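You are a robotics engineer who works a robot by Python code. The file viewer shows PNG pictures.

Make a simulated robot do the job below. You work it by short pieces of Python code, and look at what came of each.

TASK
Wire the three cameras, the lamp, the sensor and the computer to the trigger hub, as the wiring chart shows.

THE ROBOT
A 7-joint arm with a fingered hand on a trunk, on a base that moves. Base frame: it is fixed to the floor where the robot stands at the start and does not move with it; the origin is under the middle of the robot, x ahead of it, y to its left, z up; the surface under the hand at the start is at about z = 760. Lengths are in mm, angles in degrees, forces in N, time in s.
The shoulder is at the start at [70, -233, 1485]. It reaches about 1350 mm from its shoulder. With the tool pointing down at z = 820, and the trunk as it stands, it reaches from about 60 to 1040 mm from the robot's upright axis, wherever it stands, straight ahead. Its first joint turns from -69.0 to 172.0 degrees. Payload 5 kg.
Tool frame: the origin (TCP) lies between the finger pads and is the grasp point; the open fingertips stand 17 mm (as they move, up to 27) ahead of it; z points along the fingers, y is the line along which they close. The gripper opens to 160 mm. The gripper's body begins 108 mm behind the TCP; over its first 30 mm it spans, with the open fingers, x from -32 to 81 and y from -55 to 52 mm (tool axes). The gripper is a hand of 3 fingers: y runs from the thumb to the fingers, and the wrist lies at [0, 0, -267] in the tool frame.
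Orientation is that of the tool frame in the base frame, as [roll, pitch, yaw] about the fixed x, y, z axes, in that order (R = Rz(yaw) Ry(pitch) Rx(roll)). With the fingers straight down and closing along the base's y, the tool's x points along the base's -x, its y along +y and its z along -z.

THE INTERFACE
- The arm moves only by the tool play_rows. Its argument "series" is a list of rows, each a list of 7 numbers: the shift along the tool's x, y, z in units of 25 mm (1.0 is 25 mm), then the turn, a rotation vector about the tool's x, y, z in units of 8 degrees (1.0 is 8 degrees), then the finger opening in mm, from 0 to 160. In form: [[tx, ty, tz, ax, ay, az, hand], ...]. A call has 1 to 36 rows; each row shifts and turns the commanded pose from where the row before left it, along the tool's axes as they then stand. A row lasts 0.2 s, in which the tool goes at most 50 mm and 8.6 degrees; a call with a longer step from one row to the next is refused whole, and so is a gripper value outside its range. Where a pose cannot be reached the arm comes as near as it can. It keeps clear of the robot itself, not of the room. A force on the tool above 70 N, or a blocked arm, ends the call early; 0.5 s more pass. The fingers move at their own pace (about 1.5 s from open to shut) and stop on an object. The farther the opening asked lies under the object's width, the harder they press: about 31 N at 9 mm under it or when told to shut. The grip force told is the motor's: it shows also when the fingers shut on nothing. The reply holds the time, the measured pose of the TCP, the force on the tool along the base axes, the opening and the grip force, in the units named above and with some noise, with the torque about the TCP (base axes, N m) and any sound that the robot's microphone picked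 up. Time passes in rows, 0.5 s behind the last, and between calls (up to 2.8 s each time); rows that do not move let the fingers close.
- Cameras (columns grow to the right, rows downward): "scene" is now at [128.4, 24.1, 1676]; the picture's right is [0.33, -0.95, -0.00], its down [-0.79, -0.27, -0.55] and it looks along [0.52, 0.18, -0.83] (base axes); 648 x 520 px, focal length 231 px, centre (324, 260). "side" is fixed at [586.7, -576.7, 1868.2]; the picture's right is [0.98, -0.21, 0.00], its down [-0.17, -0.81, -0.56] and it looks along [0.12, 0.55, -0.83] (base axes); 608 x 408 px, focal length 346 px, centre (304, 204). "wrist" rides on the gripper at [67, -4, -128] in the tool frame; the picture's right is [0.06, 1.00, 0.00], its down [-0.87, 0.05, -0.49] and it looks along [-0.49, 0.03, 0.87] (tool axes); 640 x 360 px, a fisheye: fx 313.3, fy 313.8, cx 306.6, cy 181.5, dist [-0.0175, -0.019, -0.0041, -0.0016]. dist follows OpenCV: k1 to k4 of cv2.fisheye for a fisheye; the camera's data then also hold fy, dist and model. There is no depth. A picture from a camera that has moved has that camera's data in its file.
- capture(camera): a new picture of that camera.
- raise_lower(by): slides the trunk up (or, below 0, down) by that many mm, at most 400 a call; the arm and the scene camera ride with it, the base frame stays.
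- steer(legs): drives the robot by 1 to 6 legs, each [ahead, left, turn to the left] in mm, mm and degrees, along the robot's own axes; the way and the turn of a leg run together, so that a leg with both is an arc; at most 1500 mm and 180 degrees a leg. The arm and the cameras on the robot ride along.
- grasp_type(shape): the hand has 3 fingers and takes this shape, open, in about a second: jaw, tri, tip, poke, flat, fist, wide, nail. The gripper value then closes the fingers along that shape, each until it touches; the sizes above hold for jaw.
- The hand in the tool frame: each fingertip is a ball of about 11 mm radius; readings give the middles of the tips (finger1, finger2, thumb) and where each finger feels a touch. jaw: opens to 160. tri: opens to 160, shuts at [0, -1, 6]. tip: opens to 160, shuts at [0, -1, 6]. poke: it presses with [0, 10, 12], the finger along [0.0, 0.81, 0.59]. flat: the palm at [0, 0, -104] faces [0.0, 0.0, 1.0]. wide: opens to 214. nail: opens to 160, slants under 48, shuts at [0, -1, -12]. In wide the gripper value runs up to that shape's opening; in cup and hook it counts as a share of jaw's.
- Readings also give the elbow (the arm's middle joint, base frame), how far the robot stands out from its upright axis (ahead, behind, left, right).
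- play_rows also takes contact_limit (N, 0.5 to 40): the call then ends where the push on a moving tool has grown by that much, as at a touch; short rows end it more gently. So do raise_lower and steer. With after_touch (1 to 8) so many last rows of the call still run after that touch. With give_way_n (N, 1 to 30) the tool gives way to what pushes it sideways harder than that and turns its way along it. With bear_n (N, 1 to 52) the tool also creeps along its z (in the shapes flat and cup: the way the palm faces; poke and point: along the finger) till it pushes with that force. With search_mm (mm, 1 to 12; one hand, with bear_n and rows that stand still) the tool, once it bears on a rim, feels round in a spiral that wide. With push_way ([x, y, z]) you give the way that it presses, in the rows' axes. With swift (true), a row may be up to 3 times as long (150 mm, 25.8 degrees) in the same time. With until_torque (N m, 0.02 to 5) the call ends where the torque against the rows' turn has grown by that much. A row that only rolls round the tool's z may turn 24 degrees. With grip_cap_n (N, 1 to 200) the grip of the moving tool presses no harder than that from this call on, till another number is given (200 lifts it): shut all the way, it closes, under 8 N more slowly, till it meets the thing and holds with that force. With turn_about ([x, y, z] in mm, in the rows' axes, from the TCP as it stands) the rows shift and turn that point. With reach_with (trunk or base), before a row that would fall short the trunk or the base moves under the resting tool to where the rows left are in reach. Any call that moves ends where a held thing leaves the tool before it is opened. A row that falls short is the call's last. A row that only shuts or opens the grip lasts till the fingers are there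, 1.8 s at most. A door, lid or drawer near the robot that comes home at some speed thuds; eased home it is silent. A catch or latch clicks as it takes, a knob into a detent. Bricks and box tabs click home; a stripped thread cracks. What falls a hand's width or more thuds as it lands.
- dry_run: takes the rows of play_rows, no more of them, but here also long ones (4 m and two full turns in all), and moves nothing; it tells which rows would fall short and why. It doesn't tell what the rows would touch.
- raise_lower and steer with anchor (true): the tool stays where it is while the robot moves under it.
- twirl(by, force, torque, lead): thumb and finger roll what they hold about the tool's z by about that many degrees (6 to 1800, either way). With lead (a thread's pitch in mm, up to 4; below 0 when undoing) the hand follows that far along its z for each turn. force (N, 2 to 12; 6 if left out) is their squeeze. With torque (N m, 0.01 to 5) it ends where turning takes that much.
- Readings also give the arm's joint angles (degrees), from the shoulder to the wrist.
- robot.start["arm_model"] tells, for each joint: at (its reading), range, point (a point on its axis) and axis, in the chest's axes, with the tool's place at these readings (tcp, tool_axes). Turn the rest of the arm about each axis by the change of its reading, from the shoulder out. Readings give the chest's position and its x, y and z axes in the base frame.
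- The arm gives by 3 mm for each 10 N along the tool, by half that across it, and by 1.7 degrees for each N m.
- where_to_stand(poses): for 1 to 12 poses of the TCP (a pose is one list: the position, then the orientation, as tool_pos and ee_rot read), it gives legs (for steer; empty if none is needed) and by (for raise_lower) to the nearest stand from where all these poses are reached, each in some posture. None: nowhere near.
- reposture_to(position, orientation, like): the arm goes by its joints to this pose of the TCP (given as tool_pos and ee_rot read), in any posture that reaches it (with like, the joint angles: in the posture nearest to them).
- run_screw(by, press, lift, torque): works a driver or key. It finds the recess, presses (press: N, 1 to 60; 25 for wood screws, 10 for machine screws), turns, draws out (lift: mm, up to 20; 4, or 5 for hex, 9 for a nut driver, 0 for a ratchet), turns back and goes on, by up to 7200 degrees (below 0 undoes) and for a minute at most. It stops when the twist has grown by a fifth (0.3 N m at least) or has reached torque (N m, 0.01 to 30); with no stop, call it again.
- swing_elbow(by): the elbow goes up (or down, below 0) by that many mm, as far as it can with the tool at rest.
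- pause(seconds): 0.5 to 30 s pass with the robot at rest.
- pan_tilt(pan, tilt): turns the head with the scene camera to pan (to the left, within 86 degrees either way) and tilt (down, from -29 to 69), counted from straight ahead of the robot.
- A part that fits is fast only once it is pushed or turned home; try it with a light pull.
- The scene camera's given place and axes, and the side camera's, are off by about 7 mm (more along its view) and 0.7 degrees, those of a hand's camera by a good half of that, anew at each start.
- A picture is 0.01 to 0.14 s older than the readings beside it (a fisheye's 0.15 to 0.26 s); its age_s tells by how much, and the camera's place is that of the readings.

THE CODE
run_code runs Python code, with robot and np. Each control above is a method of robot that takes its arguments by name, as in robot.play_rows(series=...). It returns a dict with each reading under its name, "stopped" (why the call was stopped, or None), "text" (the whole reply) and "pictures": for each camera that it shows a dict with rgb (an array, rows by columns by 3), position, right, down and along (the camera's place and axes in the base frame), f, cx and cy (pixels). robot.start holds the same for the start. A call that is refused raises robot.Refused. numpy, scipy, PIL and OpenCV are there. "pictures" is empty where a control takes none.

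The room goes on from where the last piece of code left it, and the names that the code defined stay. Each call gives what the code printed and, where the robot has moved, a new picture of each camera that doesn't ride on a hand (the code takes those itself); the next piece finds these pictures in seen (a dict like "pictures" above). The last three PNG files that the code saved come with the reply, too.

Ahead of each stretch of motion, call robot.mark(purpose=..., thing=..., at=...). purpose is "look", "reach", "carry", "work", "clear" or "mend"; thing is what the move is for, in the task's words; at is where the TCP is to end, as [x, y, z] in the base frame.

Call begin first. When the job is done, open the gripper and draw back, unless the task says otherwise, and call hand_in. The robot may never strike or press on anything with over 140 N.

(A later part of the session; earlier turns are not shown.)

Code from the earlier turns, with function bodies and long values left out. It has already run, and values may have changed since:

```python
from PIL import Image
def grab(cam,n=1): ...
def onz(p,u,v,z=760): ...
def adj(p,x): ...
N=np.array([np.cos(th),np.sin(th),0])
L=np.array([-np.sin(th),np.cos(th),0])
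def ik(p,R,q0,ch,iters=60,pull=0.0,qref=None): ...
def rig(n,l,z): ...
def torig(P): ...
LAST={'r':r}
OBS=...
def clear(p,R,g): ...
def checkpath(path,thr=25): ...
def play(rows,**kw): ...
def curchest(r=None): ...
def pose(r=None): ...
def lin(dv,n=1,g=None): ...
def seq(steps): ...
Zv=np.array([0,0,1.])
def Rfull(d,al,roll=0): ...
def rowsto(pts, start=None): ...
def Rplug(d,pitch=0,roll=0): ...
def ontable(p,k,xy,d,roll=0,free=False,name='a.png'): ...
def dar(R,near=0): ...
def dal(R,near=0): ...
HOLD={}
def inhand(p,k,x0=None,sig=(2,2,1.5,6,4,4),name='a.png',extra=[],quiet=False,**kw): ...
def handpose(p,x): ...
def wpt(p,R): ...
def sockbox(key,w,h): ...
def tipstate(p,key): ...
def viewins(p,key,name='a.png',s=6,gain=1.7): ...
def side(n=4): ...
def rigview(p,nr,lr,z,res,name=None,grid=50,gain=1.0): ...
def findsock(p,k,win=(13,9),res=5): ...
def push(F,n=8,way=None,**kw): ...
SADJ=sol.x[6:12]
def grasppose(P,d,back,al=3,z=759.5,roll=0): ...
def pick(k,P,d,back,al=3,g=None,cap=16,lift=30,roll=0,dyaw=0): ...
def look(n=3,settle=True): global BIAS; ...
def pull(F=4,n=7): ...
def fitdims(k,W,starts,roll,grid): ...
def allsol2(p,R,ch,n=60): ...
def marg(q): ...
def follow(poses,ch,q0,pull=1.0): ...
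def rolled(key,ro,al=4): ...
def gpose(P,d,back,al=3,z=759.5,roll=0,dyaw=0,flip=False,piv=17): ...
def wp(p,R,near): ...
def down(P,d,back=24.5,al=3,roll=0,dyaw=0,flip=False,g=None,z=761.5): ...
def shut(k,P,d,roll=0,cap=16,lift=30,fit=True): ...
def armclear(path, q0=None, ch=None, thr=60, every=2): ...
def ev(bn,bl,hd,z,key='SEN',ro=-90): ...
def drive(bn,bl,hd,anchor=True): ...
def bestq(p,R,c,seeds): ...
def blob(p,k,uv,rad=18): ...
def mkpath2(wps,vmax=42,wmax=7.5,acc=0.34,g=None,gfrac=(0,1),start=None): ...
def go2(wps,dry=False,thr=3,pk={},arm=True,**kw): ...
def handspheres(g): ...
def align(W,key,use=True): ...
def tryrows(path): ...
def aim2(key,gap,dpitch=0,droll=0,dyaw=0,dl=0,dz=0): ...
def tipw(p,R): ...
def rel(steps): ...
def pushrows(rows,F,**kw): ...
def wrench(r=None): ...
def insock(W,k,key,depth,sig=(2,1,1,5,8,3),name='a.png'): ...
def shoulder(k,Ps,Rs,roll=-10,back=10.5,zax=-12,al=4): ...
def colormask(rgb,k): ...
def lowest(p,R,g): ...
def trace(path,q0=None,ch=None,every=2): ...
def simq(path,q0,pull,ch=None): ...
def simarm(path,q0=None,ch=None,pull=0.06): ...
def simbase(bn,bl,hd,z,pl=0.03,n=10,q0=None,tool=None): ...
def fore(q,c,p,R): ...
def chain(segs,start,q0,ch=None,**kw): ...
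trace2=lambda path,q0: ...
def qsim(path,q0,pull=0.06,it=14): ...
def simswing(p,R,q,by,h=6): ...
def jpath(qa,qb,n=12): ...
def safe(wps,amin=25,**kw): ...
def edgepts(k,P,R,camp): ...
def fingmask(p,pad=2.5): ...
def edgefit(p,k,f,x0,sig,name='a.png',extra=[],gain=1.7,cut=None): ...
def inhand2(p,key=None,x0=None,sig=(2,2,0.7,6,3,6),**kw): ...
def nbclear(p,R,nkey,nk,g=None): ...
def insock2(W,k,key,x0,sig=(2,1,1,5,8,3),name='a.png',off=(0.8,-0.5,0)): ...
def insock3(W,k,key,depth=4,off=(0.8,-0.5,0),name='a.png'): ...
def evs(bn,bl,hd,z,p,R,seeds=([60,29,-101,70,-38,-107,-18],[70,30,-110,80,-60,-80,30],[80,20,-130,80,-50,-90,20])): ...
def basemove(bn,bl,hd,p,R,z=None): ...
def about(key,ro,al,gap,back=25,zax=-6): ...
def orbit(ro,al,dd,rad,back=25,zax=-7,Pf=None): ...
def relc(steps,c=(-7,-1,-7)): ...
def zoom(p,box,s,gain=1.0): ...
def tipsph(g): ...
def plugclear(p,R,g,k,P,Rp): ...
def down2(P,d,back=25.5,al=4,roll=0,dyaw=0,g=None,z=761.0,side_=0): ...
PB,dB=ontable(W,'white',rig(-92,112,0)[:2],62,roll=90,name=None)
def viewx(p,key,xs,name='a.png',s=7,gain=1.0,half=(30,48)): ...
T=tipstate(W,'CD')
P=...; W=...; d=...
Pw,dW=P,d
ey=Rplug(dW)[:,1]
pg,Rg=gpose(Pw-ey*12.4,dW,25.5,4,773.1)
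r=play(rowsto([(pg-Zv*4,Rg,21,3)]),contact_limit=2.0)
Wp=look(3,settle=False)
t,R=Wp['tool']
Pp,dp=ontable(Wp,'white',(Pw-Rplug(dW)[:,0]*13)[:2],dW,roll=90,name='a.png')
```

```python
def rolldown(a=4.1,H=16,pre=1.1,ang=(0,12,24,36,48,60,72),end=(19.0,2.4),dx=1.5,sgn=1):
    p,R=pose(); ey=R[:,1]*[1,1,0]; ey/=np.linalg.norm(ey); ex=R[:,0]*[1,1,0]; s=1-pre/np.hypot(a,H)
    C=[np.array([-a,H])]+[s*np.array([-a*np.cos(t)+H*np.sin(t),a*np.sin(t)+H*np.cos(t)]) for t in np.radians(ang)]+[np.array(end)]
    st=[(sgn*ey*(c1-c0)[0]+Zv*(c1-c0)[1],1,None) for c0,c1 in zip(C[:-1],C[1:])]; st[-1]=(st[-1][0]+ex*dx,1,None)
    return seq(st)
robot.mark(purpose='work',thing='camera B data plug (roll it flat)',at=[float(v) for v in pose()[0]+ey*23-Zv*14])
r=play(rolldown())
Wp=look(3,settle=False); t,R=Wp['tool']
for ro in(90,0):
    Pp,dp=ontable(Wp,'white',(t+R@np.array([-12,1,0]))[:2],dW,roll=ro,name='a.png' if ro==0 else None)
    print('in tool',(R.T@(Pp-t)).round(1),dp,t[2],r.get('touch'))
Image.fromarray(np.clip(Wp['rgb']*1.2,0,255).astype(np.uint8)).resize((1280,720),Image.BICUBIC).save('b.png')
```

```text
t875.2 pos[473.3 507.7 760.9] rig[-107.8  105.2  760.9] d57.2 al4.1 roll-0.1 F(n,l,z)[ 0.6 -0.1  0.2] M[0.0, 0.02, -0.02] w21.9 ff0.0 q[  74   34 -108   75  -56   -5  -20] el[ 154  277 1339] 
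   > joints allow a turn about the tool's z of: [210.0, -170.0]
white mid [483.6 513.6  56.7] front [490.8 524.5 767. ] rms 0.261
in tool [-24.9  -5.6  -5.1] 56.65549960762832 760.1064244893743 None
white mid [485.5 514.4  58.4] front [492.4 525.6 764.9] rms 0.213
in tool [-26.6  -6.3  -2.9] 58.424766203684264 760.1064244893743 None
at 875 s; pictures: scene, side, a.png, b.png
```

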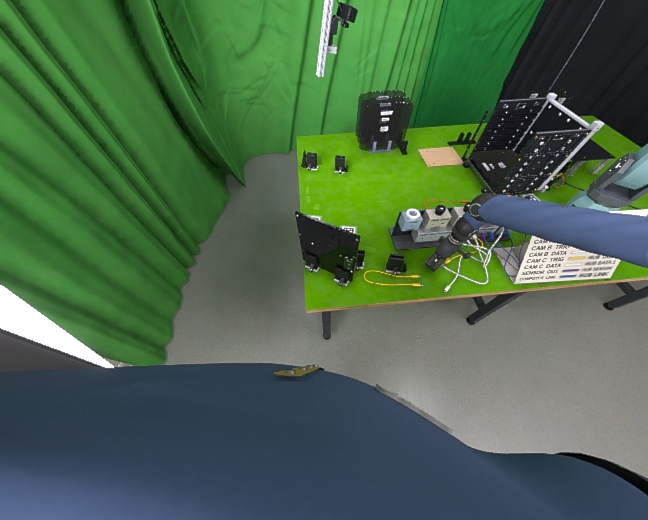

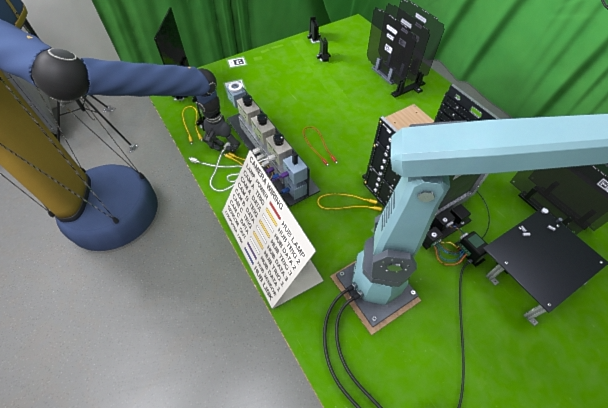

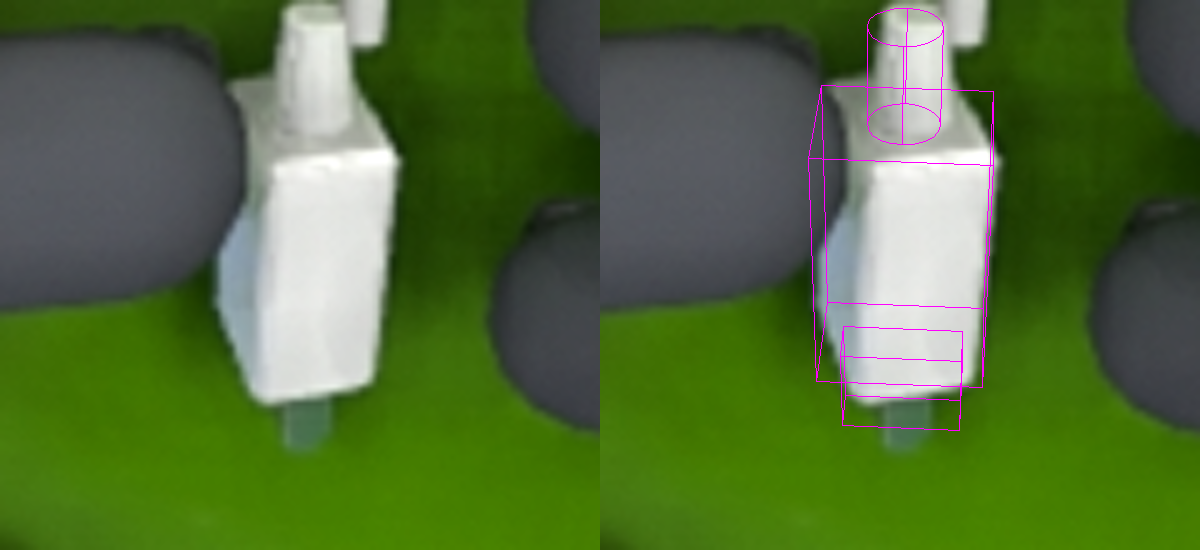

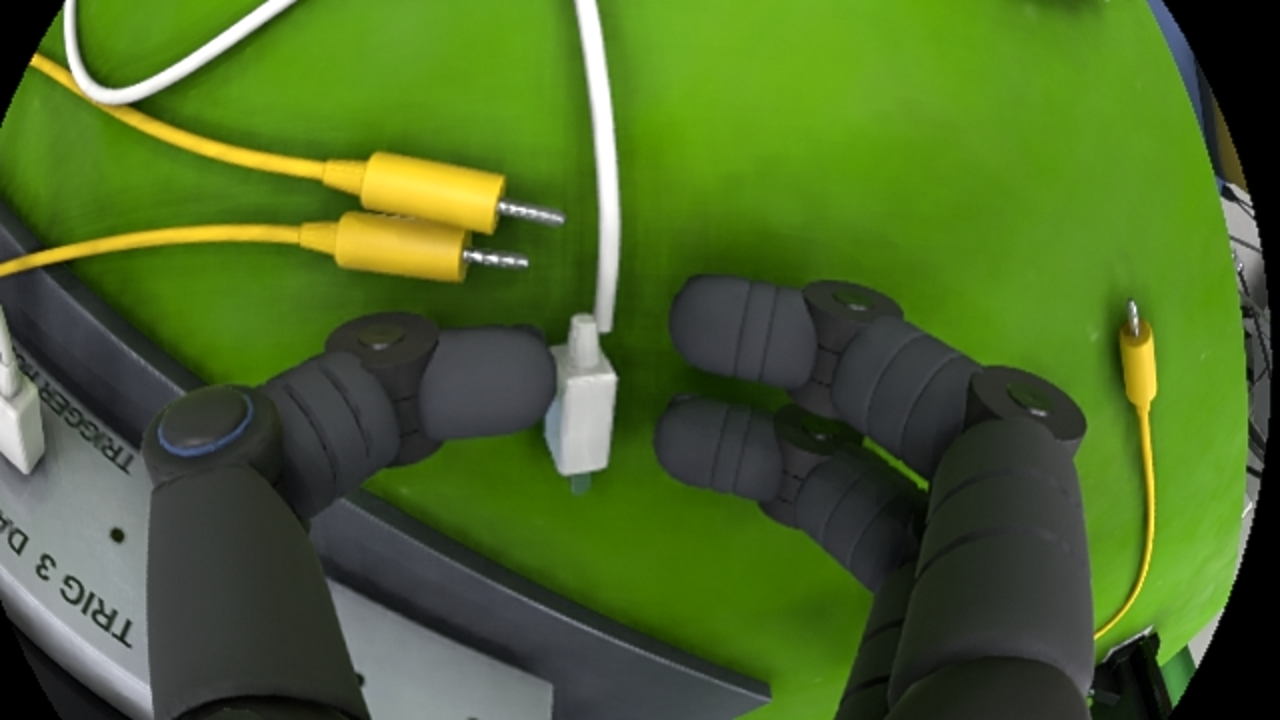

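```python
Wp=look(3); t,R=Wp['tool']
Image.fromarray(np.clip(Wp['rgb']*1.2,0,255).astype(np.uint8)).resize((1280,720),Image.BICUBIC).save('b.png')
Pp,dp=ontable(Wp,'white',(t+R@np.array([-12,-4,0]))[:2],dW,roll=70,free=True,name='a.png'); print((R.T@(Pp-t)).round(1)); print(LAST['r']['text'][-300:])
```

```text
white mid [485.4 514.5  52.5  73.3] front [493.4 524.9 768.4] rms 0.059
[-26.7  -7.4  -6.4]
7.3, 1338.8]
trunk travel left (down, up): [-875.0, 65.0]
robot x, y, heading: [-343.4, 833.8, -3.8]
stands out: [916.0, 280.0, 280.0, 623.0]
chest position: [-335.9, 825.4, 1484.3]
chest axes: [[0.9977, -0.0672, -0.0051], [0.0672, 0.9977, 0.004], [0.0048, -0.0043, 1.0]]
head pan, tilt: [19.0, 56.4]
at 876 s; pictures: scene, side, b.png, a.png
```

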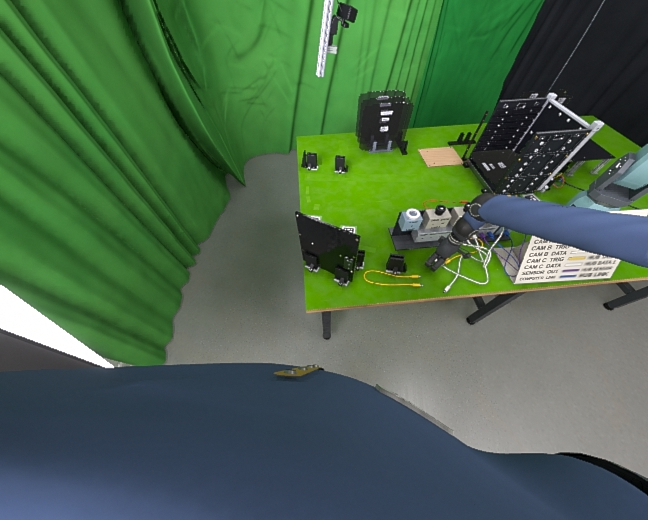

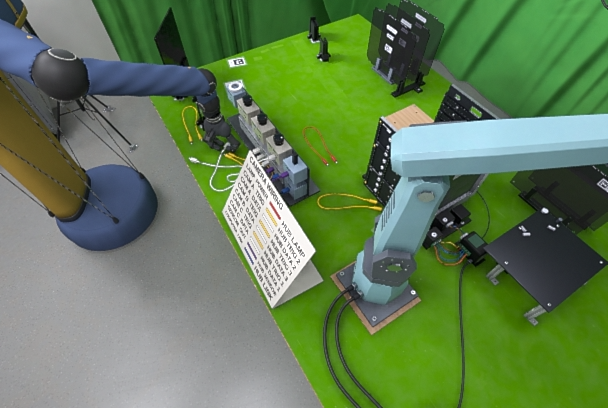

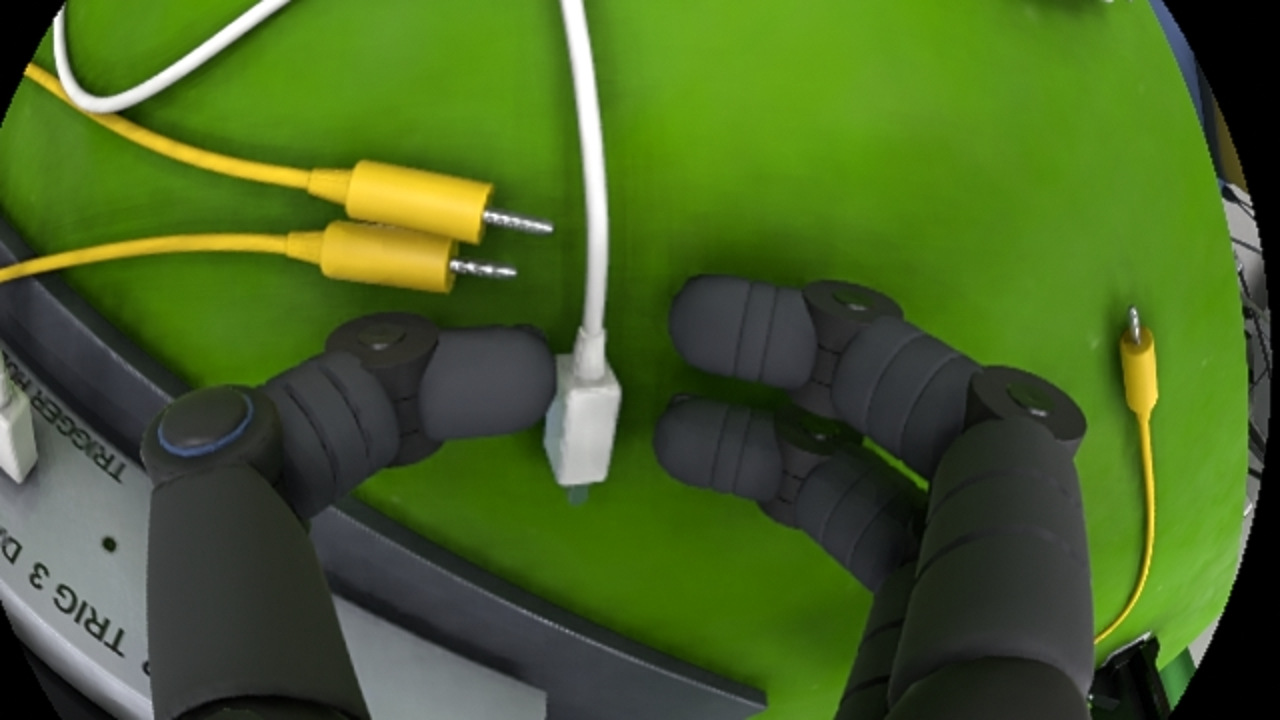

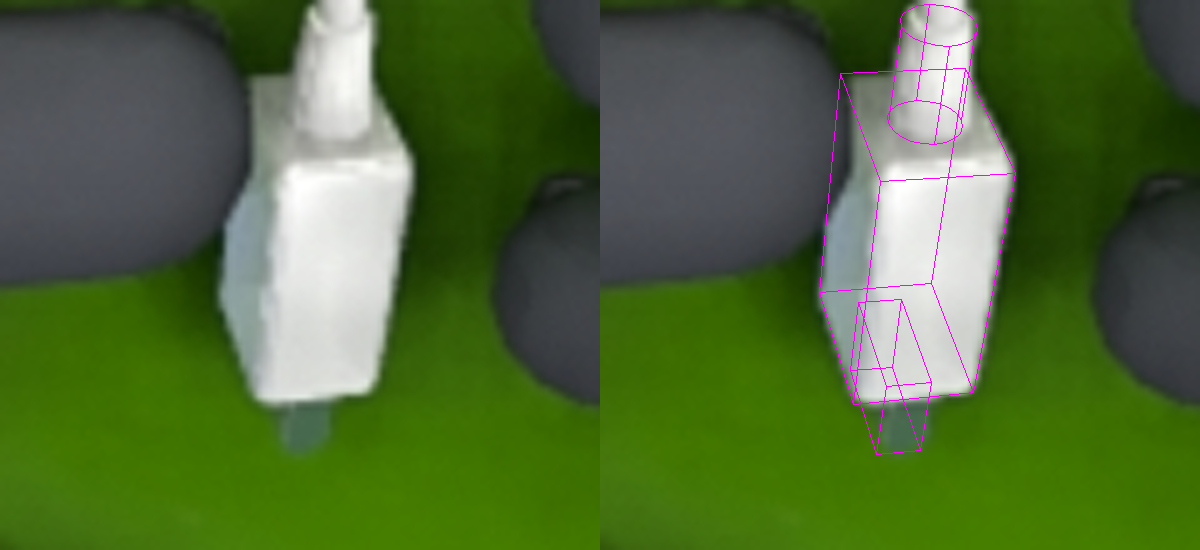

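```python
p,R=pose(); ey=R[:,1]*[1,1,0]; ex=R[:,0]*[1,1,0]
robot.mark(purpose='reach',thing='camera B data plug (on edge)',at=[float(v) for v in p-ey*7])
r=play(seq([(-ey*7.5-ex*0.8,2,18)]))
robot.mark(purpose='carry',thing='white cable plug for camera B DATA',at=[float(v) for v in rig(-26,-48,905)])
r=play(lin([0,0,0],1,0),bear_n=3,grip_cap_n=5)
r=play(seq([(0*Zv,1,0),(Zv*14,2,0),(Zv*16,1,0)]),grip_cap_n=15); print(r['fingertips'])
HOLD.update(k='white',x=np.array([-26,-0.5,-6,0,3.8,88]))
W=look(3); x=inhand(W,'white',name='b.png'); HOLD['x']=x; x2=inhand2(W,name='a.png')
Sd=side(3); Sc=adj(grab('scene',3),SADJ)
Image.fromarray(np.hstack([zoom(Sc,(335,225,425,305),7,1.5),zoom(Sd,(160,55,230,135),7,1.5)])).save('c.png')
for uv in[(133,148),(58,136),(122,88)]: print(torig(onz(Sd,*uv,0)).round())
```

```text
t876.6 pos[480.2 502.5 758.6] rig[-103.    98.   758.6] d57.2 al4.1 roll-0.1 F(n,l,z)[ 0.  -1.4  0.1] M[-0.05, 0.0, -0.02] w17.2 ff0.1 q[  74   34 -108   73  -56   -4  -21] el[ 154  281 1340] 
   > touch: [[21.2, 11.0, -2.5], -, -]
   > joints allow a turn about the tool's z of: [210.0, -170.0]
t878.4 pos[480.  503.1 758.1] rig[-103.    98.6  758.1] d57.2 al4.1 roll-0.1 F(n,l,z)[-1.2 -0.5  2.6] M[0.02, 0.01, 0.02] w7.1 ff4.2 q[  74   34 -108   73  -56   -4  -21] el[ 157  282 1338] 
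   > touch: [[15.1, 9.1, -5.7], [-15.4, 5.2, -12.6], [-0.7, -6.4, -12.9]]
   > joints allow a turn about the tool's z of: [210.0, -170.0]
t879.7 pos[479.9 504.1 790.6] rig[-102.7   99.6  790.6] d57.2 al4.2 roll-0.2 F(n,l,z)[-0.8 -0.1  0.7] M[0.01, -0.01, 0.0] w5.9 ff15.1 q[  76   35 -108   76  -58   -4  -20] el[ 152  267 1356] 
   > touch: [[11.1, 3.8, -11.7], [-14.1, 5.3, -12.2], [-2.0, -5.7, -10.7]]
   > joints allow a turn about the tool's z of: [210.0, -170.0]
[[14.7, 11.9, -13.0], [-15.0, 14.1, -12.4], [-0.3, -14.1, -13.6]]
in hand [-26.   -2.4  -6.4  -5.7   3.   87.4] rms 0.06
in hand [-26.   -2.3  -7.   -4.7  -0.1  86.5] rms 0.53 60
[-496. 1182.   -0.]
[-936. 1596.    0.]
[-374. 1905.    0.]
at 880 s; pictures: scene, side, b.png, a.png, c.png
```

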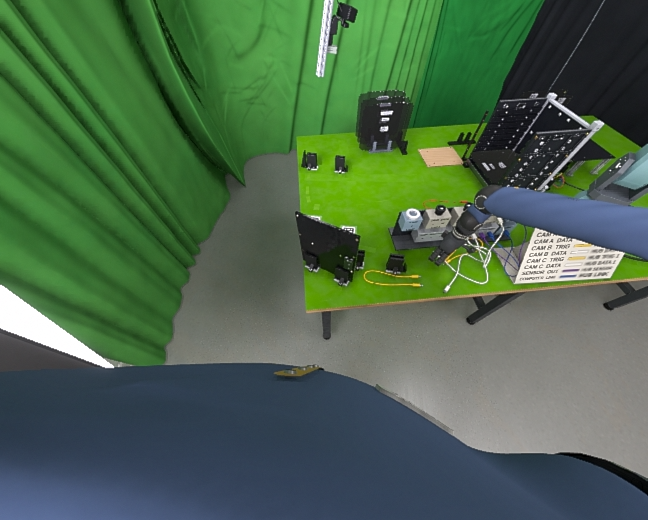

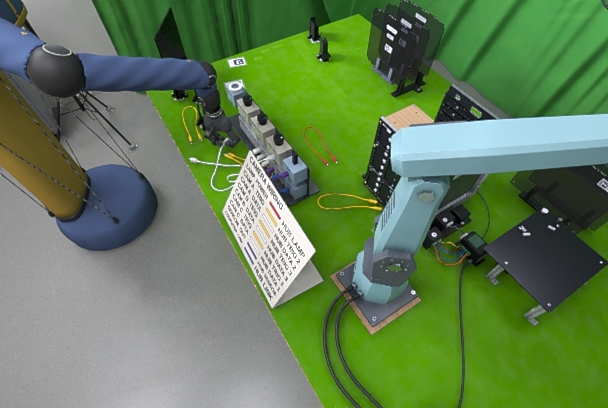

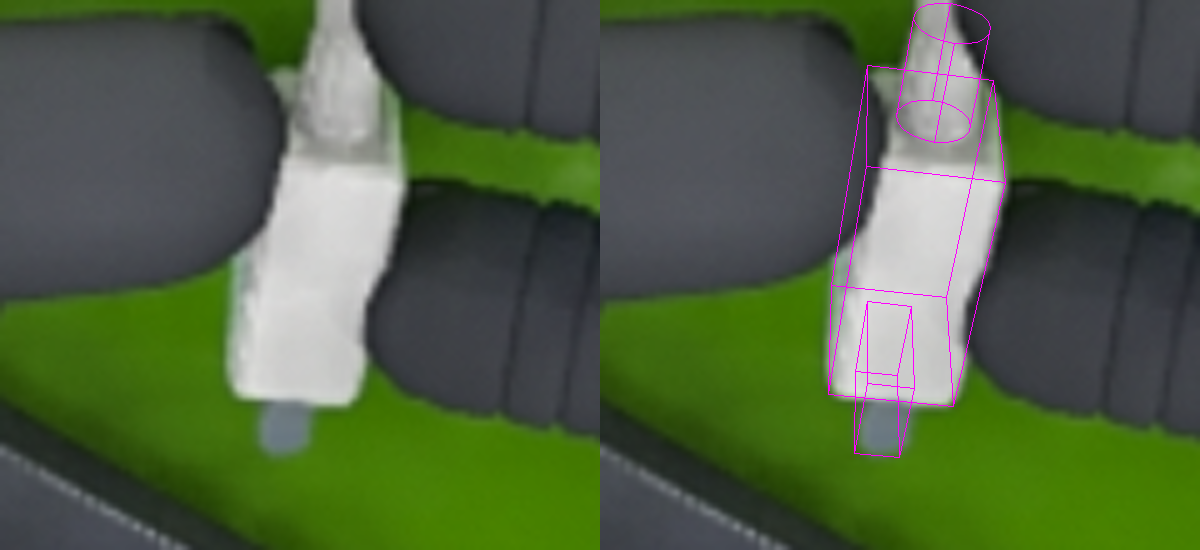

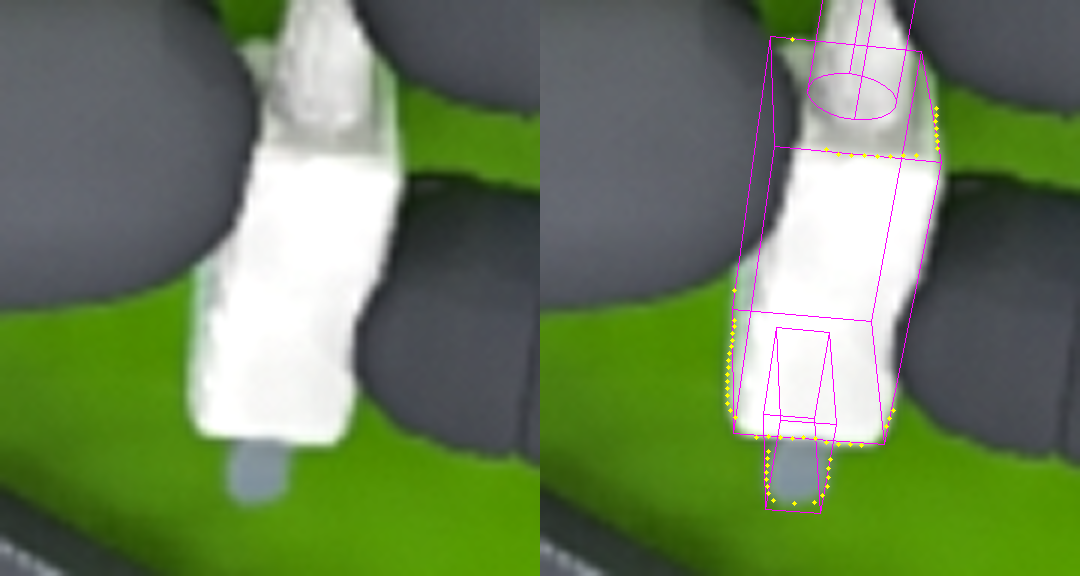

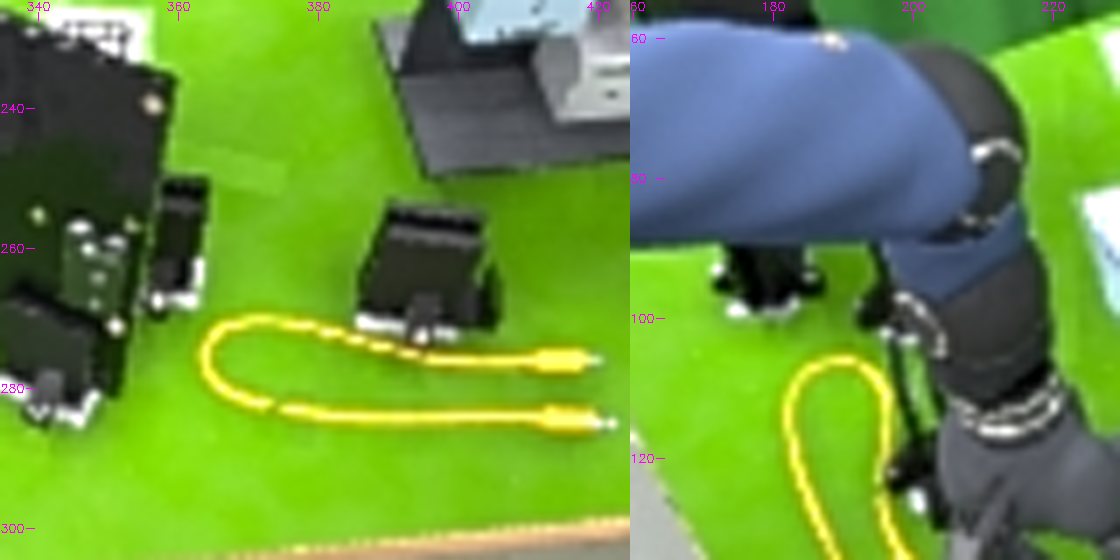

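```python
HOLD['x']=np.array([-26,-2.35,-6.6,-5.3,2.0,87.0])
for z in(870,892): print(z,[torig(onz(Sc,u,v,z)).round() for u,v in[(390,253.5),(403.5,254),(389.5,258),(403,258.5)]])
q,c,e=simbase(-800,860,-3.7,curchest()[0][2],pl=0.06); print(q.round(),e)
for dr in(8,3):
  for gap in(14,0,-9):
    pa,Ra=aim2('BD',gap,droll=dr,dl=-1.5,dz=1.6); print(dr,gap,np.round(dar(Ra,20),1),{k:round(v) for k,v in clear(pa,Ra,6).items() if v<40})
wB=[(rig(-110,65,860),48,14,-14),(rig(-100,12,922),38,24,-44),(rig(-72,-35,922),28,12,-68),aim2('BD',14,droll=8,dl=-1.5,dz=1.6)]
chain([wB,[aim2('BD',0,droll=3,dl=-1.5,dz=1.6)],[aim2('BD',-9,droll=3,dl=-1.5,dz=1.6)]],pose(),q,c)
path=mkpath2(wB); qq=q.copy()
for pp,RR,*_ in path:
    qq,e,P_=ik(pp,RR,qq,c,25,0.06); print(qq.round(),torig(P_[3]).round())
```

```text
870 [array([-111.,  331.,  870.]), array([-120.,  276.,  870.]), array([-133.,  339.,  870.]), array([-142.,  284.,  870.])]
892 [array([-126.,  340.,  892.]), array([-134.,  286.,  892.]), array([-147.,  348.,  892.]), array([-155.,  294.,  892.])]
[  73.   31. -105.   46.  -60.    8.  -42.] 1.6426347537533042e-05
8 14 [ 46.3 -23.8 -78. ] {'rig': 19, 'lens': 28, 'clamp1': 37}
8 0 [ 46.3 -23.8 -78. ] {'rig': 6, 'lens': 14}
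8 -9 [ 46.3 -23.8 -78. ] {'rig': -3, 'lens': 5}
3 14 [ 62.5 -40.2 -82.1] {'rig': 18, 'lens': 28, 'clamp1': 15}
3 0 [ 62.5 -40.2 -82.1] {'rig': 4, 'lens': 14, 'clamp1': 24}
3 -9 [ 62.5 -40.2 -82.1] {'rig': -5, 'lens': 5, 'clamp1': 31}
16 {'rig': (19, 15), 'lens': (28, 15), 'clamp1': (37, 15)} ('rig', 19, 0.0, array([ 62.,  26., -96.,  47., -15., -83., -50.]), array([-491.,  240., 1239.]))
2 {'rig': (4, 1), 'lens': (14, 1), 'clamp1': (24, 1)} ('rig', 3, 0.0, array([  62.,   22., -101.,   40.,  -13.,  -83.,  -50.]), array([-464.,  270., 1233.]))
1 {'rig': (-5, 0), 'lens': (5, 0), 'clamp1': (31, 0)} ('rig', -6, 0.0, array([  62.,   20., -101.,   37.,  -12.,  -82.,  -50.]), array([-455.,  281., 1230.]))
[  73.   34. -103.   50.  -59.    5.  -41.] [-516.  172. 1339.]
[  73.   39. -100.   58.  -56.    1.  -37.] [-553.  146. 1348.]
[ 73.  44. -98.  67. -51.  -6. -33.] [-600.  119. 1358.]
[ 73.  49. -96.  73. -46. -13. -32.] [-638.  102. 1363.]
[ 72.  52. -96.  79. -40. -20. -33.] [-668.   92. 1364.]
[ 71.  54. -96.  83. -33. -27. -35.] [-689.   86. 1363.]
[ 69.  55. -96.  85. -26. -34. -39.] [-702.   84. 1358.]
[ 68.  54. -97.  86. -20. -41. -43.] [-698.   87. 1349.]
[ 67.  52. -98.  84. -16. -49. -45.] [-682.   94. 1338.]
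[ 67.  49. -99.  82. -13. -57. -46.] [-658.  105. 1326.]
[ 66.  46. -99.  78. -12. -64. -47.] [-630.  119. 1313.]
[  66.   42. -100.   73.  -12.  -71.  -47.] [-599.  138. 1299.]
[ 65.  37. -99.  67. -13. -76. -48.] [-566.  163. 1281.]
[ 63.  32. -97.  58. -14. -80. -48.] [-531.  195. 1260.]
[ 62.  28. -96.  51. -15. -83. -50.] [-505.  223. 1246.]
[ 62.  26. -96.  47. -15. -83. -50.] [-491.  240. 1239.]
at 880 s; pictures: none, as the robot has not moved
```

```python
OBS['clamp1']=(-160,-102,248,335,760,892); OBS['clamp1b']=(-160,-85,240,325,760,800)
r=drive(-800,860,-3.7,anchor=True)
wB=[(rig(-110,65,860),48,14,-14),(rig(-100,12,922),38,24,-44),(rig(-72,-35,922),28,12,-68),aim2('BD',14,droll=6,dyaw=2.5,dl=-1.5,dz=1.6)]
if not r['stopped']:
    path=mkpath2(wB); print(checkpath(path,40),tryrows(path))
    r=safe(wB[:3],vmax=36,acc=0.3)
    print(simarm(mkpath2(wB[3:])))
```

```text
t884.5 pos[479.9 503.6 784.7] rig[-102.9   99.1  784.7] d57.4 al4.0 roll-0.0 F(n,l,z)[-0.  -0.4 -1.1] M[0.01, 0.0, -0.01] w5.8 ff15.0 q[  76   32 -111   50  -57   10  -38] el[  81  445 1354] 
   > touch: [[11.3, 4.3, -10.4], [-14.0, 5.3, -12.2], [-2.1, -6.4, -12.1]]
base [-802.  856.] -3.6
{'rig': (24, 15), 'lens': (33, 15), 'clamp1': (27, 15)} every row is in reach
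arm ('clamp1', 96, 0.0, array([  67.,   41., -100.,   73.,  -14.,  -72.,  -45.]), array([-592.,  134., 1298.]))
t887.8 pos[552.7 388.2 924.2] rig[-74.1 -34.2 924.2] d27.4 al12.6 roll-67.9 F(n,l,z)[-0.1  0.1 -1.1] M[0.0, -0.02, 0.03] w5.8 ff15.0 q[  70   41 -105   74  -23  -72  -34] el[  19  374 1325] 
   > touch: [[10.9, 3.6, -10.7], [-13.7, 4.9, -11.0], [-2.1, -5.6, -11.0]]
   > joints allow a turn about the tool's z of: [360.0, -190.0]
('rig', 28, 0.0, array([  65.,   25., -102.,   47.,  -25.,  -82.,  -38.]), array([-482.,  233., 1251.]))
at 888 s; pictures: scene, side
```

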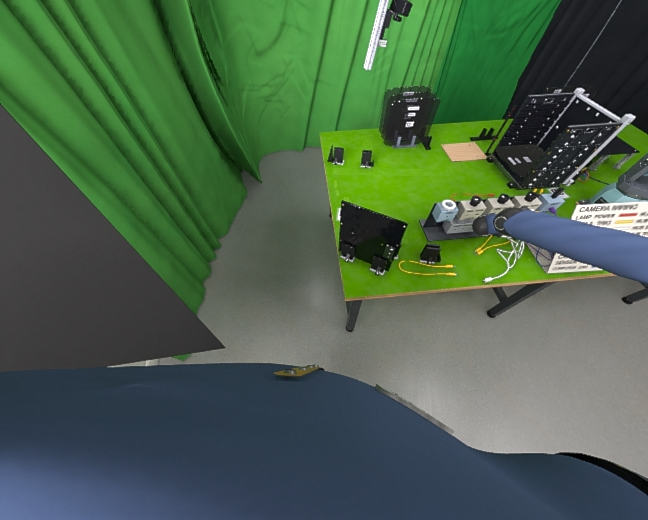

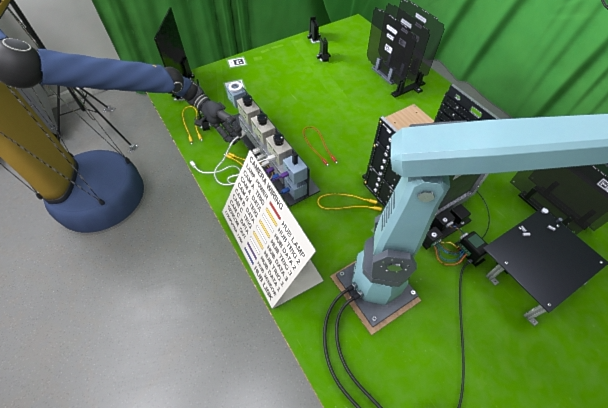

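```python
r=safe(wB[3:],amin=15,vmax=30,acc=0.3,thr=0)
W=look(4)
Image.fromarray(np.clip(W['rgb']*1.2,0,255).astype(np.uint8)).resize((1280,720),Image.BICUBIC).save('b.png')
x2=inhand2(W,'BD',name='c.png'); print(findsock(W,'BD')); tipstate(W,'BD'); wrench(); viewx(W,'BD',[HOLD['x']],half=(32,56),s=6)
```

```text
arm ('rig', 28, 0.0, array([  65.,   25., -102.,   47.,  -25.,  -82.,  -39.]), array([-482.,  233., 1251.]))
near: {'rig': (24, 5)}
t893.3 pos[583.3 379.6 904.3] rig[-48.3 -52.8 904.3] d54.1 al-28.8 roll-80.0 F(n,l,z)[-0.1  0.1 -0.7] M[-0.02, -0.03, 0.02] w5.8 ff15.1 q[  65   26 -102   50  -26  -83  -38] el[  75  495 1260] 
   > touch: [[11.0, 4.1, -11.0], [-13.1, 5.3, -11.7], [-1.5, -6.1, -12.0]]
   > joints allow a turn about the tool's z of: [360.0, -190.0]
in hand [-26.7  -2.8  -6.6  -6.5  -1.7  86.9] rms 0.42 51
(array([297.08171479, 263.74370279]), (0.37, 2.17), (13.2, 5.8))
tip n -13.4 dl -1.9 dz 5.3  yaw/pitch/roll [ 2.9 -0.3  5.8]
F nlz [-0.2  0.1 -0.4] M nlz [-0.02 -0.02  0.01]
at 894 s; pictures: scene, side, b.png, c.png, a.png
```

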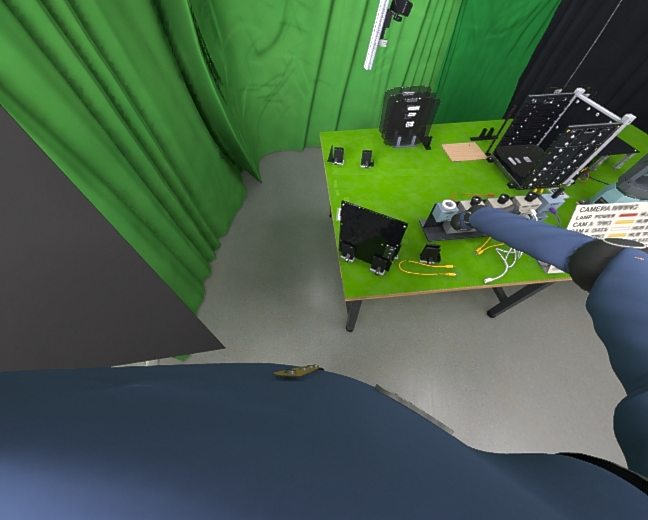

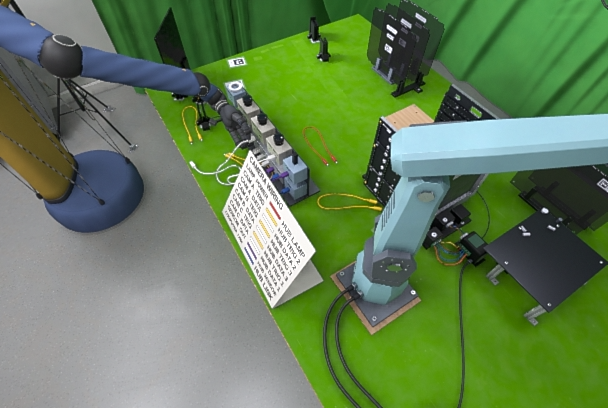

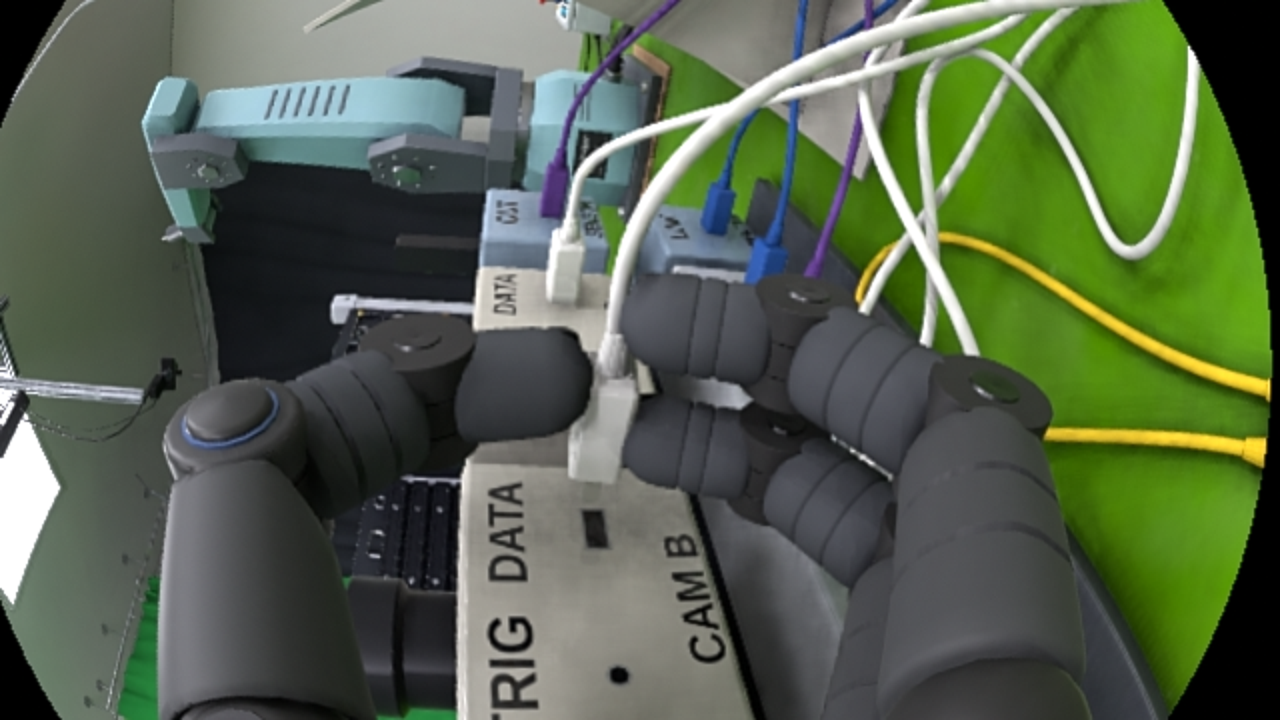

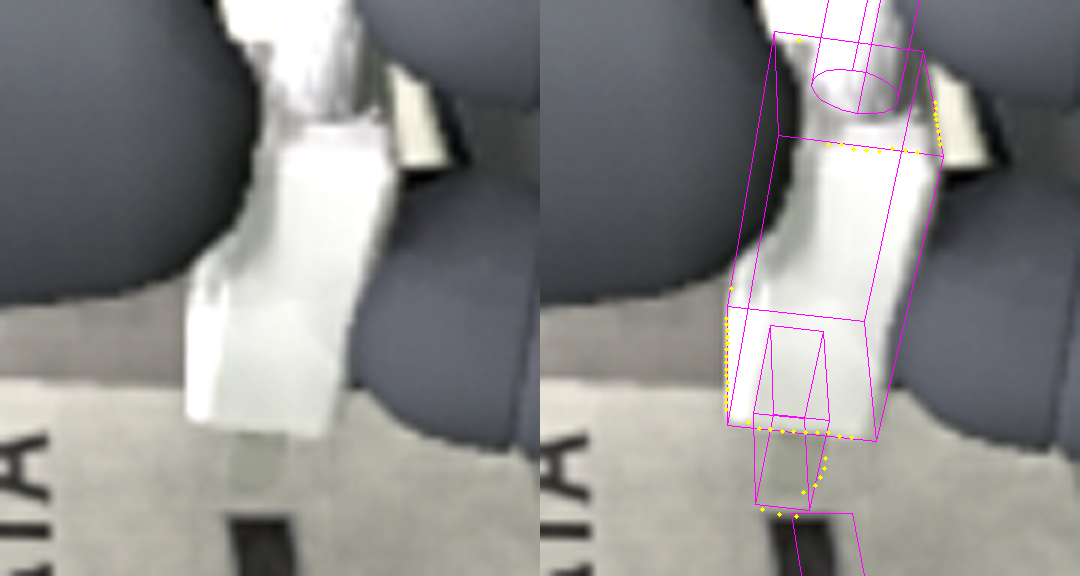

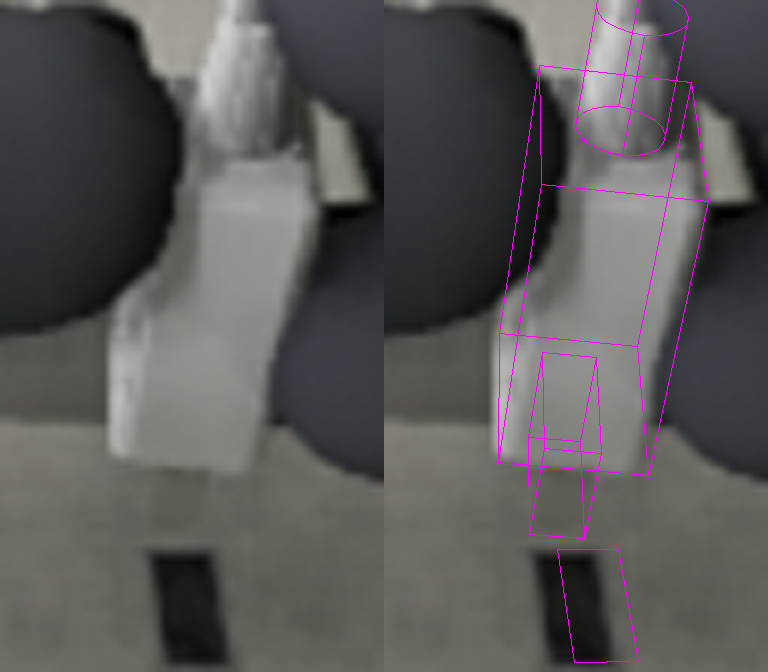

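```python
HOLD['x']=np.array([-26,-2.8,-6.6,-6.3,1.5,86.8])
pa,Ra=aim2('BD',0.5,droll=2.5,dyaw=2.5,dl=-1.6,dz=2.0); print({k:round(v) for k,v in clear(pa,Ra,6).items() if v<30})
robot.mark(purpose='work',thing='white cable plug into camera B DATA',at=[float(v) for v in pa+N*12])
r=play(rowsto([(pa-N*4,Ra,None,2),(pa,Ra,None,1)]))
W=look(4); print(findsock(W,'BD')); tipstate(W,'BD'); wrench(); viewx(W,'BD',[HOLD['x']],half=(32,56),s=6,gain=1.4)
```

```text
{'rig': 9, 'lens': 18, 'clamp1': 23}
t895.2 pos[594.6 384.8 908.1] rig[-35.8 -51.8 908.1] d71.5 al-47.5 roll-81.4 F(n,l,z)[-0.5 -0.3  0.4] M[0.02, -0.04, 0.03] w5.8 ff15.1 q[  65   22 -104   43  -25  -83  -39] el[  91  530 1250] 
   > touch: [[11.6, 4.2, -11.0], [-13.0, 4.2, -11.2], [-1.5, -6.1, -12.4]]
   > joints allow a turn about the tool's z of: [310.0, -180.0]
(array([298.25562582, 248.98255003]), (1.36, -1.17), (11.4, 12.0))
tip n -0.1 dl -2.1 dz 1.4  yaw/pitch/roll [2.2 0.2 2.6]
F nlz [ 0.2  0.2 -0.2] M nlz [ 0.    0.01 -0.01]
at 899 s; pictures: scene, side, a.png
```

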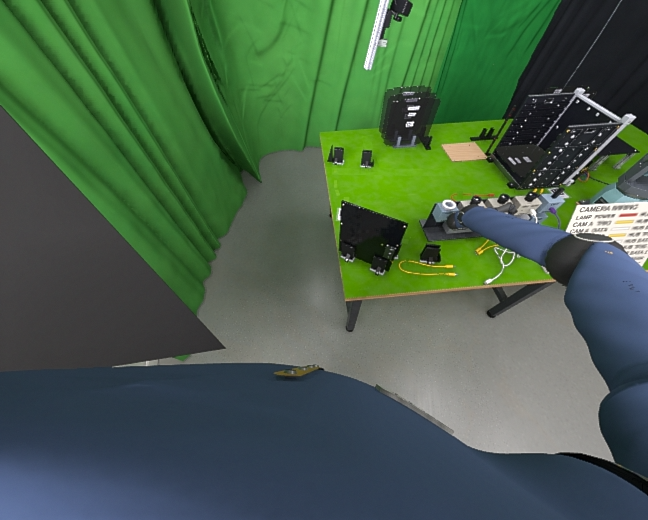

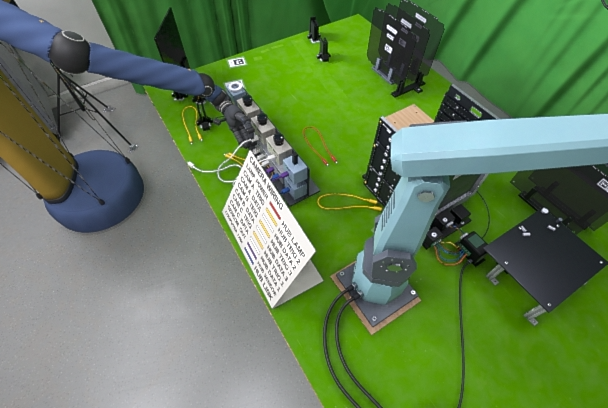

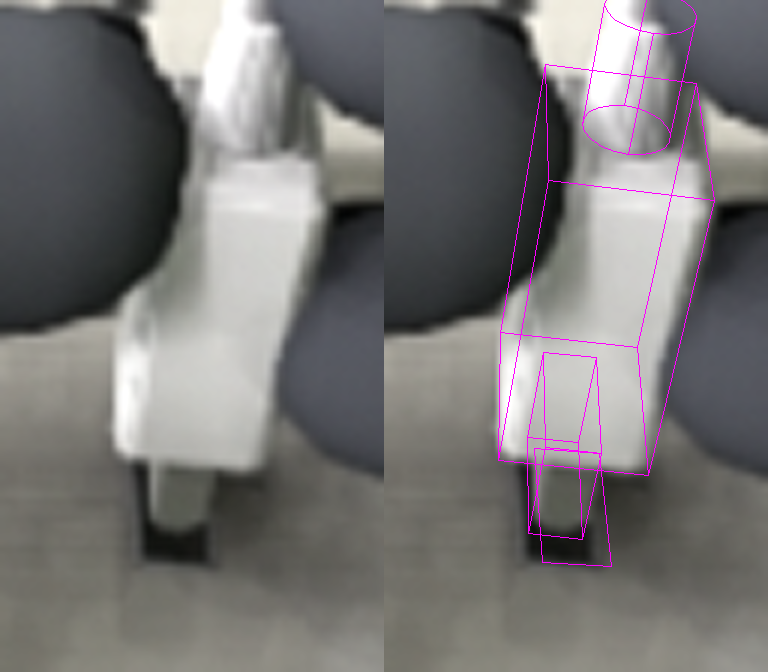

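```python
r=play(seq([(Zv*0.5+N*1.5+L*0.2,1,None)]))
r=push(7,6); wrench()
W=look(3); T=tipstate(W,'BD'); viewx(W,'BD',[HOLD['x']],half=(32,56),s=6,gain=1.4); wrench()
```

```text
t903.0 pos[595.8 384.5 905.4] rig[-34.9 -52.5 905.4] d71.5 al-47.5 roll-81.4 F(n,l,z)[-1.  -0.2  0. ] M[0.01, 0.01, -0.02] w5.6 ff10.3 q[  65   22 -104   42  -25  -83  -39] el[  87  532 1248] 
   > touch: [[10.9, 3.9, -11.1], [-14.4, 4.9, -11.3], [-2.2, -5.6, -11.0]]
   > joints allow a turn about the tool's z of: [310.0, -180.0]
t904.9 pos[597.2 385.1 906.5] rig[-33.3 -52.4 906.5] d71.5 al-47.5 roll-81.4 F(n,l,z)[-7.9  1.2  0.6] M[0.0, -0.02, 0.04] w5.3 ff14.8 q[  65   22 -104   42  -25  -83  -39] el[  88  535 1247] 
   > mean force: [-5.35, -0.98, 0.24]
   > touch: [[10.8, 3.9, -10.6], [-13.6, 6.0, -11.7], [-1.4, -6.1, -11.4]]
   > joints allow a turn about the tool's z of: [310.0, -180.0]
F nlz [-5.4  0.9  0.2] M nlz [-0.01 -0.02  0.04]
tip n 2.2 dl -0.9 dz 2.2  yaw/pitch/roll [2.2 0.2 2.6]
F nlz [-8.   1.5 -0. ] M nlz [ 0.01 -0.    0.04]
at 905 s; pictures: scene, side, a.png
```

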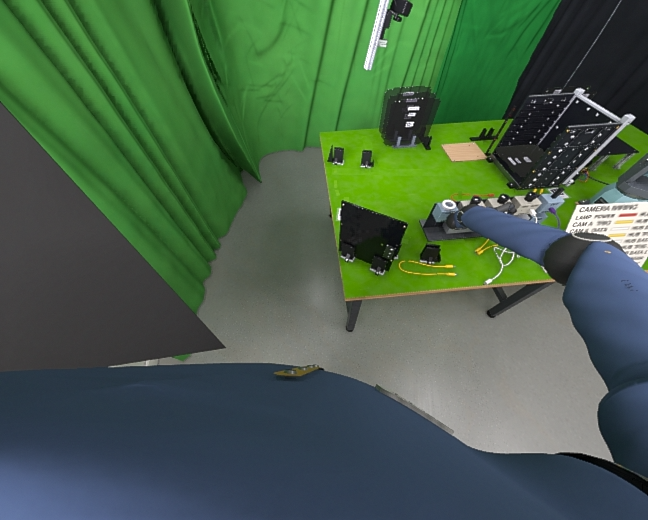

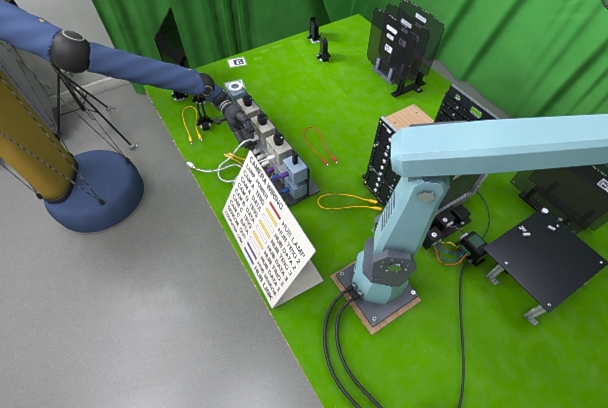

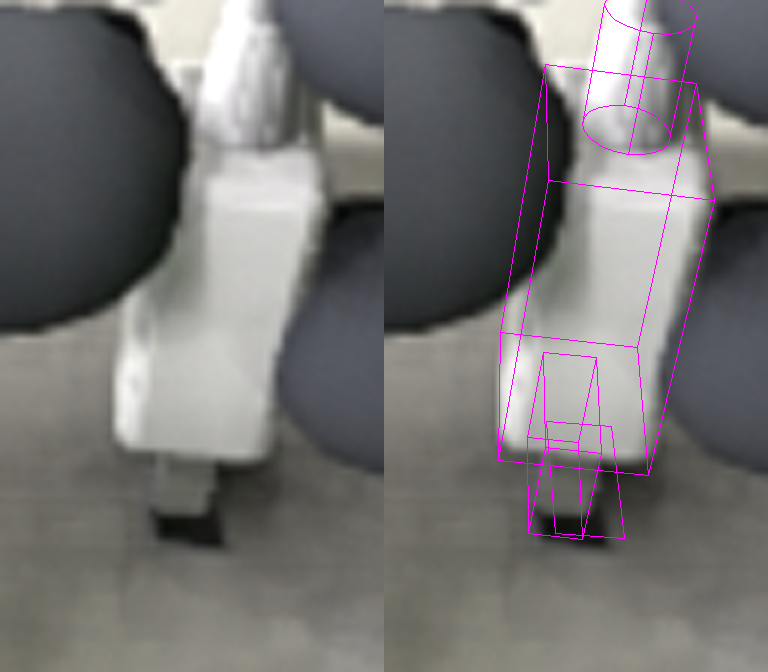

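```python
r=play(seq([(-N*2.2+L*0.6,1,None),(L*1.7-Zv*0.3,1,None)]))
r=push(7,6); wrench()
W=look(3); T=tipstate(W,'BD'); viewx(W,'BD',[HOLD['x']],half=(32,56),s=6,gain=1.4); wrench()
```

```text
t906.2 pos[596.4 388.8 904.7] rig[-32.8 -48.7 904.7] d71.5 al-47.5 roll-81.4 F(n,l,z)[-1.1  0.1  0.5] M[-0.01, -0.04, -0.02] w5.1 ff10.5 q[  65   22 -104   43  -25  -83  -39] el[  88  534 1248] 
   > touch: [[12.2, 3.7, -11.7], [-14.2, 4.8, -12.7], [-2.3, -5.6, -10.7]]
   > joints allow a turn about the tool's z of: [310.0, -180.0]
t907.6 pos[597.3 390.4 905.3] rig[-31.4 -47.5 905.3] d71.5 al-47.5 roll-81.4 F(n,l,z)[-5.2  1.6  0.1] M[0.01, -0.03, 0.06] w4.8 ff14.9 q[  65   22 -104   42  -25  -83  -39] el[  88  536 1248] 
   > mean force: [-4.07, -0.63, 0.01]
   > touch: [[11.0, 5.5, -10.9], [-13.2, 5.6, -11.1], [-2.6, -6.1, -11.1]]
   > joints allow a turn about the tool's z of: [310.0, -180.0]
F nlz [-4.   0.8  0. ] M nlz [-0.   -0.03  0.06]
tip n 4.3 dl 1.0 dz 2.0  yaw/pitch/roll [2.2 0.2 2.5]
F nlz [-4.8  1.  -0.4] M nlz [-0.03  0.    0.07]
at 908 s; pictures: scene, side, a.png
```

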